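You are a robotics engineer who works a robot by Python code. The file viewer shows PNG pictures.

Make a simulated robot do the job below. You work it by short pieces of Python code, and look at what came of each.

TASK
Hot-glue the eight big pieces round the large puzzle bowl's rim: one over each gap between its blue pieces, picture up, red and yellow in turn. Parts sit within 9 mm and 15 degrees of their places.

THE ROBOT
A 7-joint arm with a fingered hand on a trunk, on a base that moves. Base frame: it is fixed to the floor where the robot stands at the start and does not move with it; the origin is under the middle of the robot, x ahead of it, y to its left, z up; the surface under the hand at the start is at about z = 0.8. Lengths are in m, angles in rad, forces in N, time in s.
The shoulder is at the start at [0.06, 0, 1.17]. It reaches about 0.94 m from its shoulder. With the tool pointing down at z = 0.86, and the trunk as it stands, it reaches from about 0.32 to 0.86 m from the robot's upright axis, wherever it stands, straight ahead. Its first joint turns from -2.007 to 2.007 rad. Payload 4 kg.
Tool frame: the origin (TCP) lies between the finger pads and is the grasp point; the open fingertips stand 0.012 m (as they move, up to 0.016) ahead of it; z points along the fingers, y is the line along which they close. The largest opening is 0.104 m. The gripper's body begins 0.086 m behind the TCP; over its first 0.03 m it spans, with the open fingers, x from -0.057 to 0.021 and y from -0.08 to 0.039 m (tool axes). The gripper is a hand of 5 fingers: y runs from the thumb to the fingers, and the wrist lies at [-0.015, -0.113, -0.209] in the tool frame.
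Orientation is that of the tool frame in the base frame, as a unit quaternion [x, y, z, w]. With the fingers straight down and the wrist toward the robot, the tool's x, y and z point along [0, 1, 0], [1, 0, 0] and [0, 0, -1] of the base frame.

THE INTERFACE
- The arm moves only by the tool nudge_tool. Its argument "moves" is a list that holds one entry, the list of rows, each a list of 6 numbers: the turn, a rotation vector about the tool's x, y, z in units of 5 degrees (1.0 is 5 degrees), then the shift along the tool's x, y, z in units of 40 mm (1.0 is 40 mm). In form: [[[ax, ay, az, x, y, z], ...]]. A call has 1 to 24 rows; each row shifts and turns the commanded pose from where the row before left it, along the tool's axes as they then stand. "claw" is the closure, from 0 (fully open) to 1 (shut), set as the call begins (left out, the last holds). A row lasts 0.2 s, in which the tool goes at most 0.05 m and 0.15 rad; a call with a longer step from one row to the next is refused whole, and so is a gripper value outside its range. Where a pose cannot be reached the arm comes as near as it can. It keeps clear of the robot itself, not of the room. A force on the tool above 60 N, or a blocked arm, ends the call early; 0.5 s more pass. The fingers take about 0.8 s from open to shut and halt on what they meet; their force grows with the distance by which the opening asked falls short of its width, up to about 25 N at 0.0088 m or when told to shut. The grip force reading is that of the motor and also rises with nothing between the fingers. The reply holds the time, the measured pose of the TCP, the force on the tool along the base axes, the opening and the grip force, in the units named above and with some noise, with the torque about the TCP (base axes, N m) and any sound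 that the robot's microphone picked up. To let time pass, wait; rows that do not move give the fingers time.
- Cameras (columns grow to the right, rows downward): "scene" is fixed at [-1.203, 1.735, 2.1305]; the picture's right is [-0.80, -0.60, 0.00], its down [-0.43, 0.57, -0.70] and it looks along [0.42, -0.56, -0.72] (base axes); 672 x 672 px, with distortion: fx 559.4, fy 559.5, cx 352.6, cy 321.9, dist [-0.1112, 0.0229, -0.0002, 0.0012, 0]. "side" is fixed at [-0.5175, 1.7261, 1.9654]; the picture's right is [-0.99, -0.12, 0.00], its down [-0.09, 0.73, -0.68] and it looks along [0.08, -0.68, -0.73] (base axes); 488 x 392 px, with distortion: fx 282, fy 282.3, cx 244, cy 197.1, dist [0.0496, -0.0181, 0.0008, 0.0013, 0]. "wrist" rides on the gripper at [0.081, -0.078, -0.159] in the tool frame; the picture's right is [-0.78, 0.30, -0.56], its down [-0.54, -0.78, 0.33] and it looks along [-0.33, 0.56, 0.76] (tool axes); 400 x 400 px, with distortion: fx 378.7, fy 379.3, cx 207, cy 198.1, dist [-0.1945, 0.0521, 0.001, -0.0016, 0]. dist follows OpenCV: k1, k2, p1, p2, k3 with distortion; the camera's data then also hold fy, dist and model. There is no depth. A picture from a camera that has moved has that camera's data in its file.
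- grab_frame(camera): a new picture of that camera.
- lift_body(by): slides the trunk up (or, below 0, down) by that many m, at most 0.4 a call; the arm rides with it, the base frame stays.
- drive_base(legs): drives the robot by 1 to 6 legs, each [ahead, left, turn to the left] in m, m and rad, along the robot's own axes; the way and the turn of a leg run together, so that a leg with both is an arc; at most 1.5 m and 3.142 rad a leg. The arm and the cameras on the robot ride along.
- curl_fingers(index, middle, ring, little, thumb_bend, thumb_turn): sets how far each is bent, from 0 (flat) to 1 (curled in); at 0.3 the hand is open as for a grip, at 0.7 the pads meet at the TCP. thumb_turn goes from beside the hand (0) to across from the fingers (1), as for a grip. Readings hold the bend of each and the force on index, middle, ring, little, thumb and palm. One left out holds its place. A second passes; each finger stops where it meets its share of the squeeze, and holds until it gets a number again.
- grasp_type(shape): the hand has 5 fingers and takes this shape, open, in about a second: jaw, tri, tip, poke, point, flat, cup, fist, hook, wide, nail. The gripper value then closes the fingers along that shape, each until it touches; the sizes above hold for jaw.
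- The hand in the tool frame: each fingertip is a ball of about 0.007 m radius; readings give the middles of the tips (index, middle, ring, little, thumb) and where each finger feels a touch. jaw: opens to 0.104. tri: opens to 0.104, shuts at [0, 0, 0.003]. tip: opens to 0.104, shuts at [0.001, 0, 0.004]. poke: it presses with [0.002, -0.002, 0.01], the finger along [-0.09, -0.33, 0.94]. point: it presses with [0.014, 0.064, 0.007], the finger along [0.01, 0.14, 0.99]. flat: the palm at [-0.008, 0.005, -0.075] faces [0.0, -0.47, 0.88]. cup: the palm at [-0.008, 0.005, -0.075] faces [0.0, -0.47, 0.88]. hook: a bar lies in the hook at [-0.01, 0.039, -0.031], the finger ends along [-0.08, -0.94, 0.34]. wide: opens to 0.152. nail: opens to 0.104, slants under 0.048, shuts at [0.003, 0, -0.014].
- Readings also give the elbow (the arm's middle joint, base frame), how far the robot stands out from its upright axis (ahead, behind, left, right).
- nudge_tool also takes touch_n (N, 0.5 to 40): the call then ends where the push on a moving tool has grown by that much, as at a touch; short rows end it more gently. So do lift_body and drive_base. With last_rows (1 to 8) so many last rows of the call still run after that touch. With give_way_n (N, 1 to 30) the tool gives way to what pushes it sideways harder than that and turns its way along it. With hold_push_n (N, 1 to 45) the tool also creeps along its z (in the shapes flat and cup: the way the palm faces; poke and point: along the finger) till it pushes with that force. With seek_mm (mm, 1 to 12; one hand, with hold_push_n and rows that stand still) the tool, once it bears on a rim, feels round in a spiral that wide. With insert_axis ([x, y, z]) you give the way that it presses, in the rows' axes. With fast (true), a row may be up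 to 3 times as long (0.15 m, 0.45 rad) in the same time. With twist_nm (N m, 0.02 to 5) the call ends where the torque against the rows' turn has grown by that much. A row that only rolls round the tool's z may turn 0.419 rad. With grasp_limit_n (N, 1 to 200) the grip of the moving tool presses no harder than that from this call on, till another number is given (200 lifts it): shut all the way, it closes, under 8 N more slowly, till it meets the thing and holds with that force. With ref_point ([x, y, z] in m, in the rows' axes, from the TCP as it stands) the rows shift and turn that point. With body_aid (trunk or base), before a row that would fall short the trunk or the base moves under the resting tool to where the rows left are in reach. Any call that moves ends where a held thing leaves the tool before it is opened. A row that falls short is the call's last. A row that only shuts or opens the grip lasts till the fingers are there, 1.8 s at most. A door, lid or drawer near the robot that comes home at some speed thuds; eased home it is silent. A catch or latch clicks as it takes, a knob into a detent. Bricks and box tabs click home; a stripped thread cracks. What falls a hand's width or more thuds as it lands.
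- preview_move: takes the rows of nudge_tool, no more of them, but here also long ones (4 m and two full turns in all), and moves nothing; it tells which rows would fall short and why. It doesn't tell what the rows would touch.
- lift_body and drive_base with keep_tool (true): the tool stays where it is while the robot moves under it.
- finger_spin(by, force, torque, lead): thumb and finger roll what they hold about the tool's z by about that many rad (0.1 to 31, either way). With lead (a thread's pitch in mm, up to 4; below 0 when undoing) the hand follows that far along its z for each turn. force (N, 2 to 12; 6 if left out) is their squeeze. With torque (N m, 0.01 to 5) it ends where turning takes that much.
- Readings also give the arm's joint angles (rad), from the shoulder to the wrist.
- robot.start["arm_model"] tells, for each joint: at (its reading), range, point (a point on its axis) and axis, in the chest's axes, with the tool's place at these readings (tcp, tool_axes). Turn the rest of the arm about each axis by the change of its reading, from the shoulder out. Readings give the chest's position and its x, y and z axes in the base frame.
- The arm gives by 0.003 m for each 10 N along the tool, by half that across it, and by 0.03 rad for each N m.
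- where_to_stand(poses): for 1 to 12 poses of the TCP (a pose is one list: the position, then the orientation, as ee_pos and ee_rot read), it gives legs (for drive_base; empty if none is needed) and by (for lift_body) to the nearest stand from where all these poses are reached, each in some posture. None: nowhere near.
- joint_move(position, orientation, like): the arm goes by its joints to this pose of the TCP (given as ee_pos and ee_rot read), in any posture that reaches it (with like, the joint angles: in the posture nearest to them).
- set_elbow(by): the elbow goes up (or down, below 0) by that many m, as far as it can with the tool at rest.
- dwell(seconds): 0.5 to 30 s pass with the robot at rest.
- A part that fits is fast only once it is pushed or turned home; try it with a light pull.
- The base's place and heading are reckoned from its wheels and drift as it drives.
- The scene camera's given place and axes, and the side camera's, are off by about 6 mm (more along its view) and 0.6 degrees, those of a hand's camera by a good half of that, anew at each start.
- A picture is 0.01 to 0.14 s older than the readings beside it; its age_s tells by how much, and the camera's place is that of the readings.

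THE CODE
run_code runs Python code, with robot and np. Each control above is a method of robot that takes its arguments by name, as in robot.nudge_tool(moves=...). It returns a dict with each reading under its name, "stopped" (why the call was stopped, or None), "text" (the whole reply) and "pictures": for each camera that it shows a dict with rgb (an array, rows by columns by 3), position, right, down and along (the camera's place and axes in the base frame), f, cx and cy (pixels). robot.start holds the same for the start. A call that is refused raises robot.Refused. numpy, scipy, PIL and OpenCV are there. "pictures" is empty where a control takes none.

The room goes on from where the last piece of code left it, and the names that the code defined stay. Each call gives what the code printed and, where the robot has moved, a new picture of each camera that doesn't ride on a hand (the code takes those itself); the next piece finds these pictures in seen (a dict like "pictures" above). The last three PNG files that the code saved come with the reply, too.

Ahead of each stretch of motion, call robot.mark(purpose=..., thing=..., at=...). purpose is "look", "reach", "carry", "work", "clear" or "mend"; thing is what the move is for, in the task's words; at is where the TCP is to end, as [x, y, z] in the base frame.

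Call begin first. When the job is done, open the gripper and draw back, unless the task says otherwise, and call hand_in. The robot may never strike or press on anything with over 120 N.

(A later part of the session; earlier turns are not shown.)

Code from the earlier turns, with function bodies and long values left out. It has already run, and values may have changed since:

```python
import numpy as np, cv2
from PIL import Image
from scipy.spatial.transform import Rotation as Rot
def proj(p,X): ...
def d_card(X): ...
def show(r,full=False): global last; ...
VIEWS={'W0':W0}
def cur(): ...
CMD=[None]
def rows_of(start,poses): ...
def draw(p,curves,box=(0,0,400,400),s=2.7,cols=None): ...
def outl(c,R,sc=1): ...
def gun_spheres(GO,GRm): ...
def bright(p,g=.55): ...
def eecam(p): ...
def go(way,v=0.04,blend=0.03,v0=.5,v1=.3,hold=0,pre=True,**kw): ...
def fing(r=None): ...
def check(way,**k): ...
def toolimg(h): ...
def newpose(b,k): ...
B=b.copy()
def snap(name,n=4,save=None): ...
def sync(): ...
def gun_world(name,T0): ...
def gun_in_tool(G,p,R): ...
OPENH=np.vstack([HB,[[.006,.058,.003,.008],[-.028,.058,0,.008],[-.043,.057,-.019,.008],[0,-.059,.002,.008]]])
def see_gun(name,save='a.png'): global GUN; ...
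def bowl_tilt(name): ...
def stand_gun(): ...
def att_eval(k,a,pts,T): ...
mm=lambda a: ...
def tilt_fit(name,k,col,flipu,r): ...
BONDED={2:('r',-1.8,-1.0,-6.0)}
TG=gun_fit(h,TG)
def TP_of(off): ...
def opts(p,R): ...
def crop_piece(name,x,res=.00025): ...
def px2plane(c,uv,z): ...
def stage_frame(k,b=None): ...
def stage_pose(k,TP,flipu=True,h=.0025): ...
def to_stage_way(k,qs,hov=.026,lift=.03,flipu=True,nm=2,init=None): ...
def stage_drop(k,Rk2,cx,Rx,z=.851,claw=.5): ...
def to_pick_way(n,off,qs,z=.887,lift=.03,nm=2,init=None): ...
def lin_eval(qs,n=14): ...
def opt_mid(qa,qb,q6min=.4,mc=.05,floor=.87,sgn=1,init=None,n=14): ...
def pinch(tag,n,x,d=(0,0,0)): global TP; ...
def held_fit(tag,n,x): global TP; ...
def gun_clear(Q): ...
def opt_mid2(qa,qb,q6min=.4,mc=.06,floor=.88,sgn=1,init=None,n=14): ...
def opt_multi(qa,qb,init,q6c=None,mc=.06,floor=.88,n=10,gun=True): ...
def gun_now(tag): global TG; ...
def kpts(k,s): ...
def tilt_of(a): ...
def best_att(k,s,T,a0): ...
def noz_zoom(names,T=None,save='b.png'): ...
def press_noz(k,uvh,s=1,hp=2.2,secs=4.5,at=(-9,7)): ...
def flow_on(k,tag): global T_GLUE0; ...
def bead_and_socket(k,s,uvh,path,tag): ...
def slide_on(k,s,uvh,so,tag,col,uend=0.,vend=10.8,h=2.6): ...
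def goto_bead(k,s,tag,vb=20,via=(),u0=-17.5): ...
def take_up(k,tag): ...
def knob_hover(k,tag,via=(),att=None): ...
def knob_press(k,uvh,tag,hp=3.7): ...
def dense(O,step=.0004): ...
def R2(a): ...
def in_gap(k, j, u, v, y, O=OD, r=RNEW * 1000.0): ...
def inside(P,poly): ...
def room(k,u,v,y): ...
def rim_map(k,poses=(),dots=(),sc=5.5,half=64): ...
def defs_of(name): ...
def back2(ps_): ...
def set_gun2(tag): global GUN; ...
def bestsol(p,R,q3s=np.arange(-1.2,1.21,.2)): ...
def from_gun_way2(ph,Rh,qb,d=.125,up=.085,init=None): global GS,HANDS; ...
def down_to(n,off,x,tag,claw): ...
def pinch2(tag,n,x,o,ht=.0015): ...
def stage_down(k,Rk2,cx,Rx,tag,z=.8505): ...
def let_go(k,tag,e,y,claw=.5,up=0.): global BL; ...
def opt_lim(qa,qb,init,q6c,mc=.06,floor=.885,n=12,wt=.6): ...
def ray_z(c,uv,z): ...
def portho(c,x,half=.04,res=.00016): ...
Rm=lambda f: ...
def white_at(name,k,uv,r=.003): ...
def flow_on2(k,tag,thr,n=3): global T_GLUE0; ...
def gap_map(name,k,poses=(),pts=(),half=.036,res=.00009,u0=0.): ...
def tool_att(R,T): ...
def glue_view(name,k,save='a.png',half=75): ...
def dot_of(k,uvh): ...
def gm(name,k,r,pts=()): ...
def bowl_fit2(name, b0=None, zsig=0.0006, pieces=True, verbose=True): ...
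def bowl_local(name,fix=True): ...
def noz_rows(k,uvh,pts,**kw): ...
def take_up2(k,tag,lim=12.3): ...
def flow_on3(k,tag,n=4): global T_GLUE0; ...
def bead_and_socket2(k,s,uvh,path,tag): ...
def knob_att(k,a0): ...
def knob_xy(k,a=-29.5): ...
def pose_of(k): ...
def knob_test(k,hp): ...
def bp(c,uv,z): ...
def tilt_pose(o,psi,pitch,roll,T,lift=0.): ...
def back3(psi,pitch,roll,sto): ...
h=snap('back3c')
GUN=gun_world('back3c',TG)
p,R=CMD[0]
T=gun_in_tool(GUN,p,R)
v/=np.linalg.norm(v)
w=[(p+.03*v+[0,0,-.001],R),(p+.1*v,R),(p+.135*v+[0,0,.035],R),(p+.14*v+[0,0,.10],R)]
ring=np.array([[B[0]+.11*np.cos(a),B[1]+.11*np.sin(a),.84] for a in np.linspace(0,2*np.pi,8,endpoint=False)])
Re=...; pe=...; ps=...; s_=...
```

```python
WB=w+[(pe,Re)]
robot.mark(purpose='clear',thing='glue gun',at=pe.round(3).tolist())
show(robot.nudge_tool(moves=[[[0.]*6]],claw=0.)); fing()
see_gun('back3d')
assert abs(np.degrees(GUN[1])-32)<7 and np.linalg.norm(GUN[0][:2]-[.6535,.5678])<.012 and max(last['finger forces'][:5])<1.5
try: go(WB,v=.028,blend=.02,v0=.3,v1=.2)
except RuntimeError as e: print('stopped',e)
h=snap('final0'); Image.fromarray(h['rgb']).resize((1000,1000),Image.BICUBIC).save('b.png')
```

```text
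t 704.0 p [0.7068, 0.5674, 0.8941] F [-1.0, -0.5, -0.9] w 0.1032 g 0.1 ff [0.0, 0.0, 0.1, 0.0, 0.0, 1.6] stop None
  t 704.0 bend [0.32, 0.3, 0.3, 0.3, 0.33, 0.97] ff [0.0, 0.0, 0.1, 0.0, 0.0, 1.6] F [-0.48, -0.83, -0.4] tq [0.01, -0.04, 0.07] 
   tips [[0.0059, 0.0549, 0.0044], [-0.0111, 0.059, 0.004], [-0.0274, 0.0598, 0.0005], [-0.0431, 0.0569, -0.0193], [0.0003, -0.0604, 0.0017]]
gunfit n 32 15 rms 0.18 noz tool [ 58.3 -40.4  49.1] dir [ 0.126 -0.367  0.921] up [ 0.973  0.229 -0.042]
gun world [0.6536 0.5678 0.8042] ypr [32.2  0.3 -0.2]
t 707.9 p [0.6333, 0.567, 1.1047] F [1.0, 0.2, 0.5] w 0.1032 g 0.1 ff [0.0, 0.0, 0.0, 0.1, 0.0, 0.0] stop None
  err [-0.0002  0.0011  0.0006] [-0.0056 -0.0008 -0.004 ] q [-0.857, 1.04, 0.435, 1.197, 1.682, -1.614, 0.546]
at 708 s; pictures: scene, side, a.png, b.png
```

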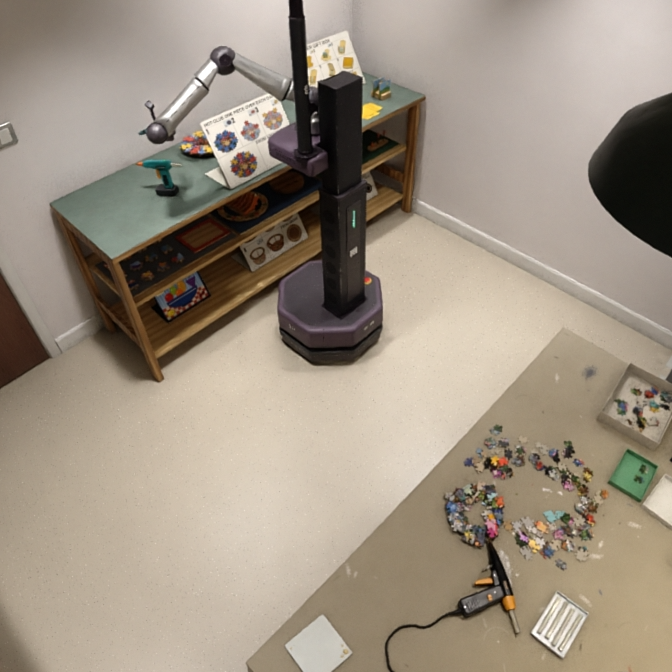

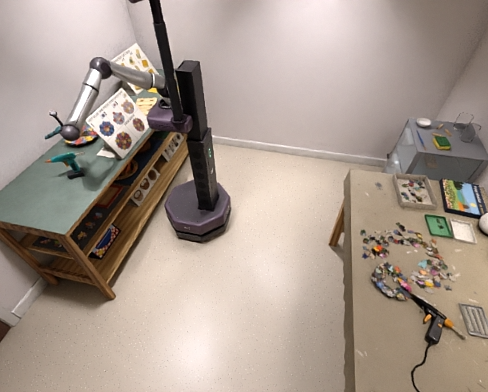

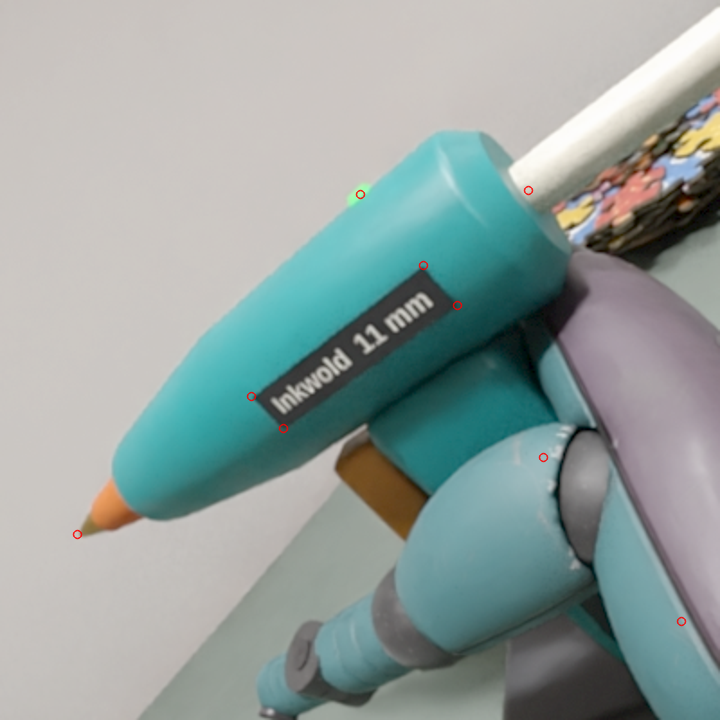

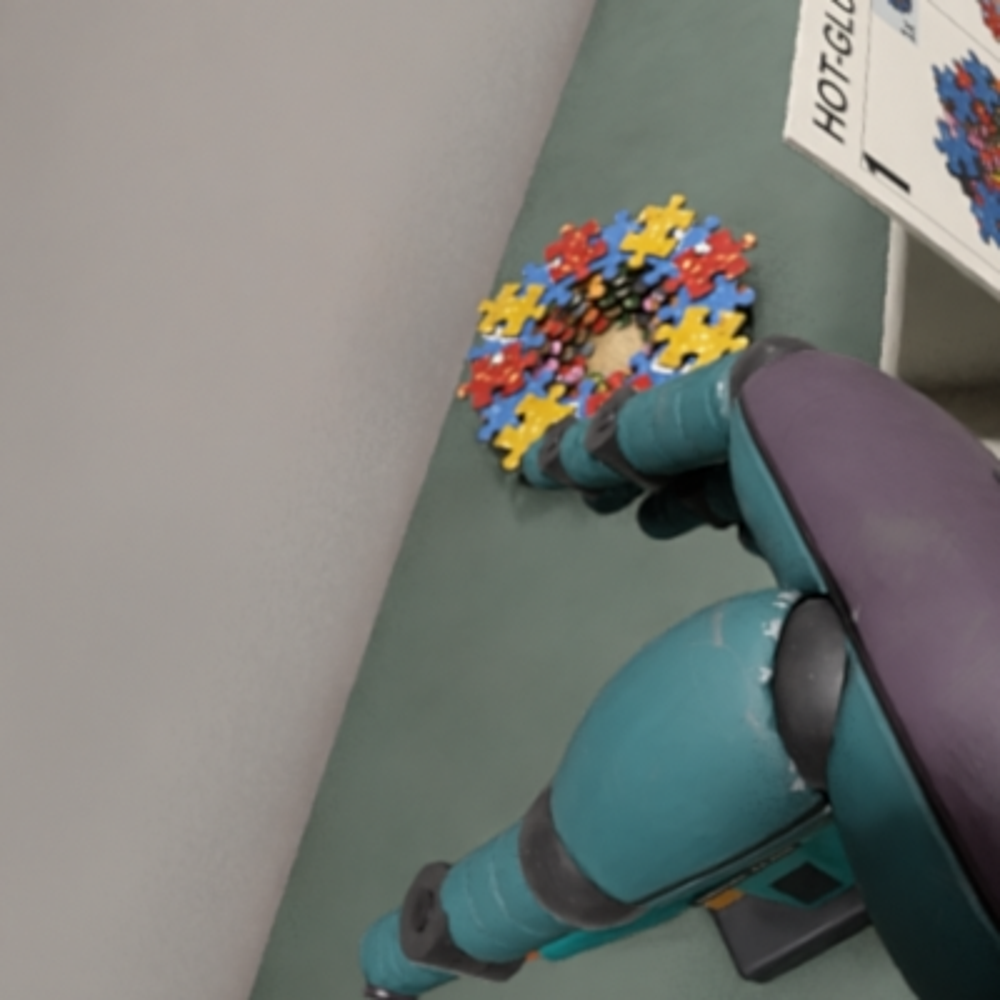

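```python
c=eecam(VIEWS['final0'])
A=draw(bright(c,.8),[outl(*newpose(B,k)[:1],newpose(B,k)[1]) for k in range(8)],(170,65,320,215),6,[(0,255,255)]*8)
Image.fromarray(np.hstack([A,draw(bright(c,.8),[],(170,65,320,215),6)])).save('a.png')
s0=robot.start['pictures']; rows=[]
for cam,box,sc in (('scene',(100,20,430,240),2.6),('side',(10,30,190,210),4.766)):
    ims=[np.array(Image.fromarray(x[cam]['rgb']).crop(box).resize((858,int((box[3]-box[1])*sc)),Image.BICUBIC)) for x in (s0,seen)]; rows.append(np.hstack(ims))
Image.fromarray(np.vstack(rows)).save('b.png')
print('B',B, 'last',last['finger forces'],last['grip_width'])
for k in range(8): print(k,BONDED[k],'off %.1f mm'%np.hypot(*BONDED[k][1:3]))
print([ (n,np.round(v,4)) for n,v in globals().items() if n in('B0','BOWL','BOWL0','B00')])
```

```text
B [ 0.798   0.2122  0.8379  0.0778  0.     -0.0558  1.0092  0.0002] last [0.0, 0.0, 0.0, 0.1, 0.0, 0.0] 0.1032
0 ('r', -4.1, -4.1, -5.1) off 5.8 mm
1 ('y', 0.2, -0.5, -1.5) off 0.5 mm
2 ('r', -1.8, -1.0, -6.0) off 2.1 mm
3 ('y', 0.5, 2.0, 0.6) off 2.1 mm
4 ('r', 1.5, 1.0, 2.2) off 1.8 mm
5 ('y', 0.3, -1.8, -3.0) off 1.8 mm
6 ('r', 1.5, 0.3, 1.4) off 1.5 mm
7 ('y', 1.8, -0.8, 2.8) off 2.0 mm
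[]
at 708 s; pictures: a.png, b.png
```

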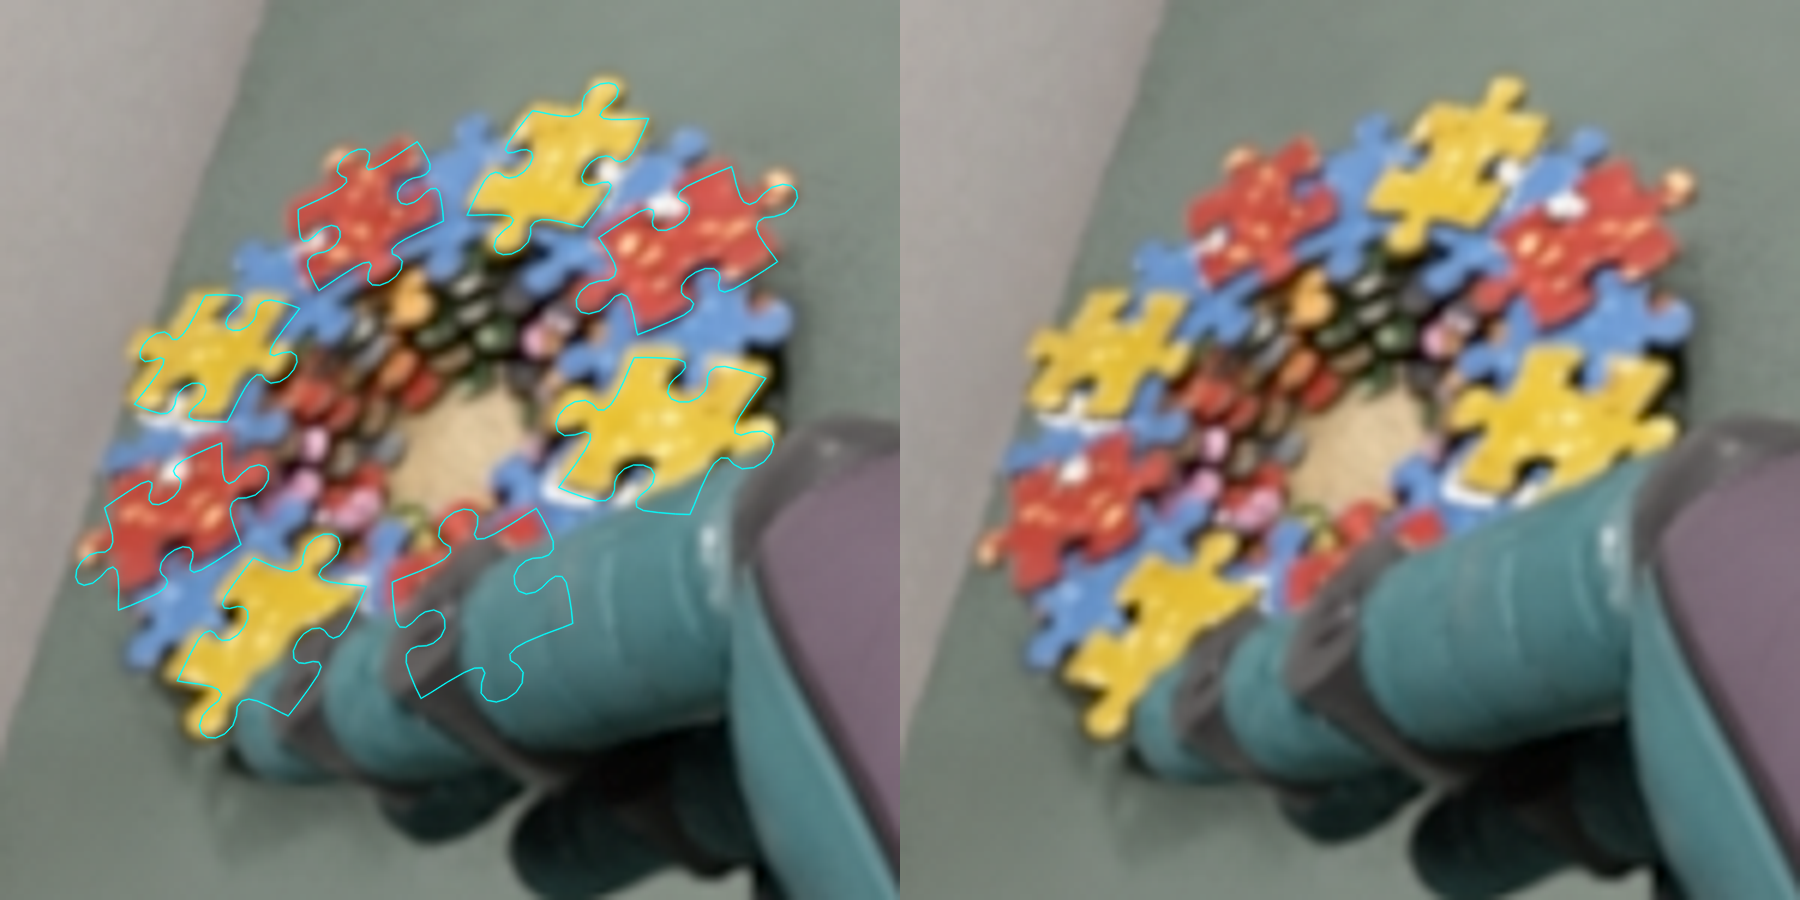

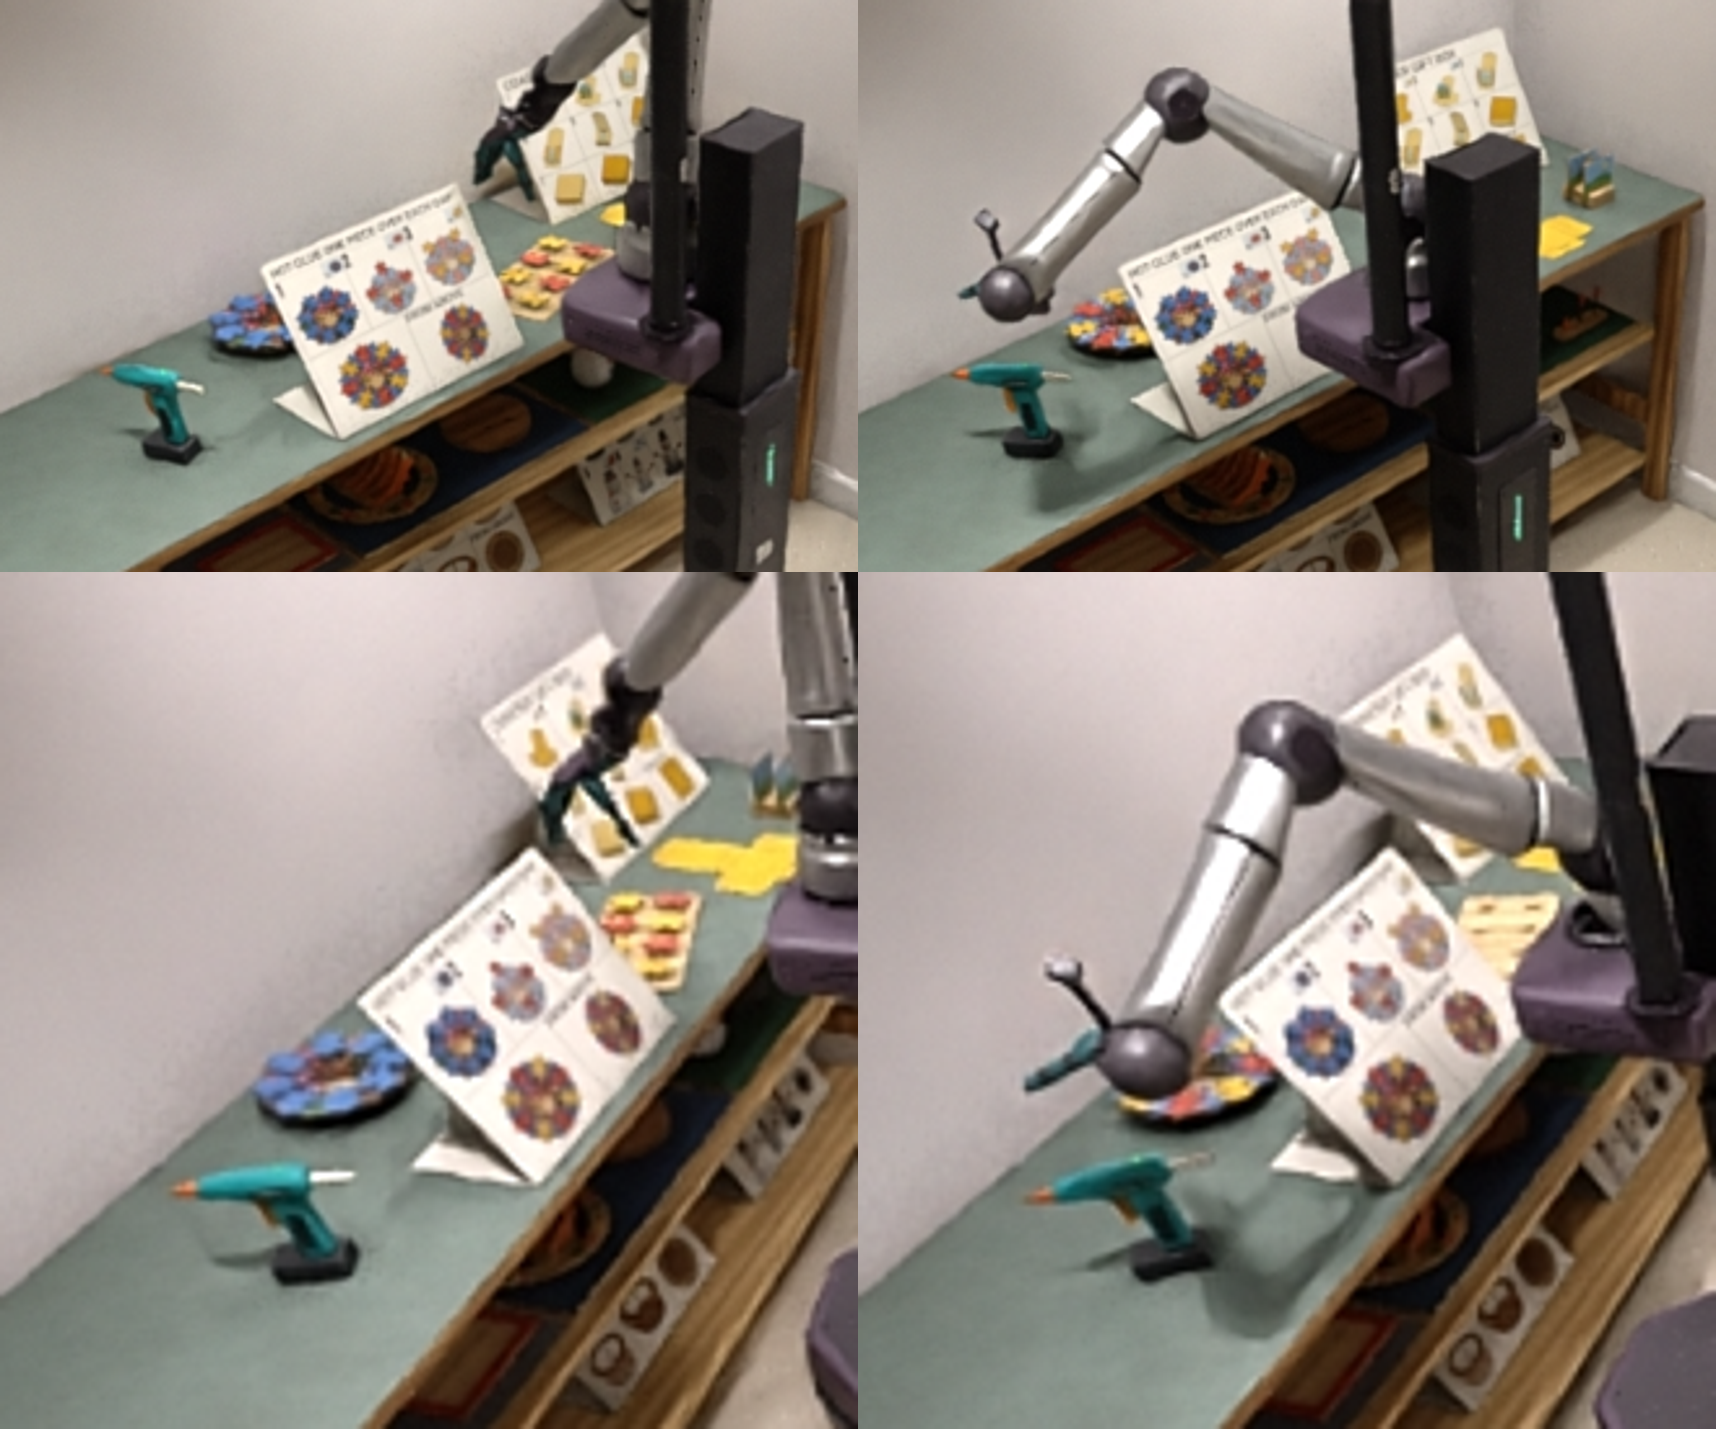

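```python
def gpts(o,psi):
    Rz=Rot.from_euler('z',psi).as_matrix()
    return [o+Rz@np.array(v_) for v_ in ([.113,0,.135],[-.089,0,.135],[.04,.024,0],[-.04,.024,0],[.04,.024,.027],[-.04,.024,.027],[-.021,0,.154])]
c=eecam(VIEWS['final0']); A=draw(bright(c,.7),gpts(*GUN),(190,290,400,400),4,[(255,0,0)]*9)
for cam in ('scene','side'):
    print(cam,'start',proj(s0[cam],np.array(gpts(np.array([.647,.577,.804]),np.radians(15.7))[:2])).round(1).tolist(),'now',proj(seen[cam],np.array(gpts(*GUN)[:2])).round(1).tolist())
f=lambda x,cam,box:np.array(Image.fromarray(x[cam]['rgb']).crop(box).resize((600,440),Image.BICUBIC))
Image.fromarray(np.hstack([A[:440],f(s0,'scene',(130,152,190,196)),f(seen,'scene',(130,152,190,196))])).save('a.png')
```

```text
scene start [[141.9, 166.3], [181.6, 174.4]] now [[139.0, 168.7], [184.9, 169.8]]
side start [[42.0, 157.3], [80.6, 154.0]] now [[40.9, 159.7], [80.6, 150.2]]
at 708 s; pictures: none, as the robot has not moved
```

View /workdir/runs/start0/a.png

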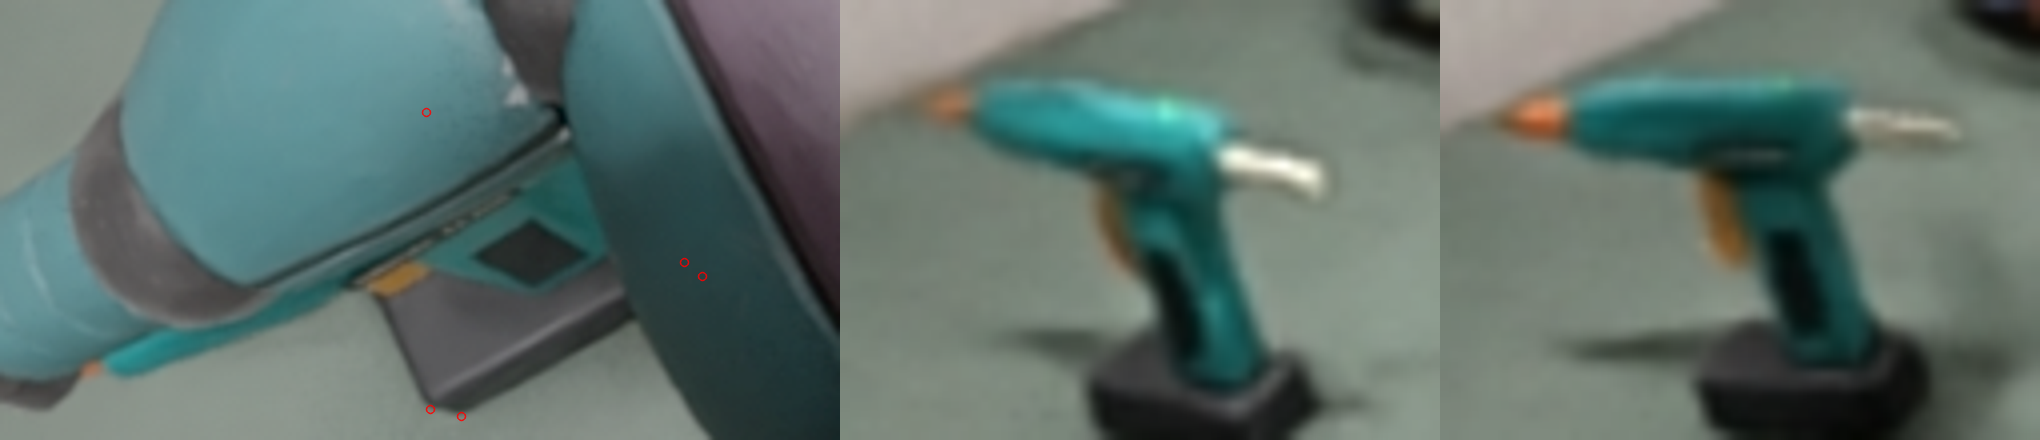

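Request:
hand_in()

```text
Handed in.
```

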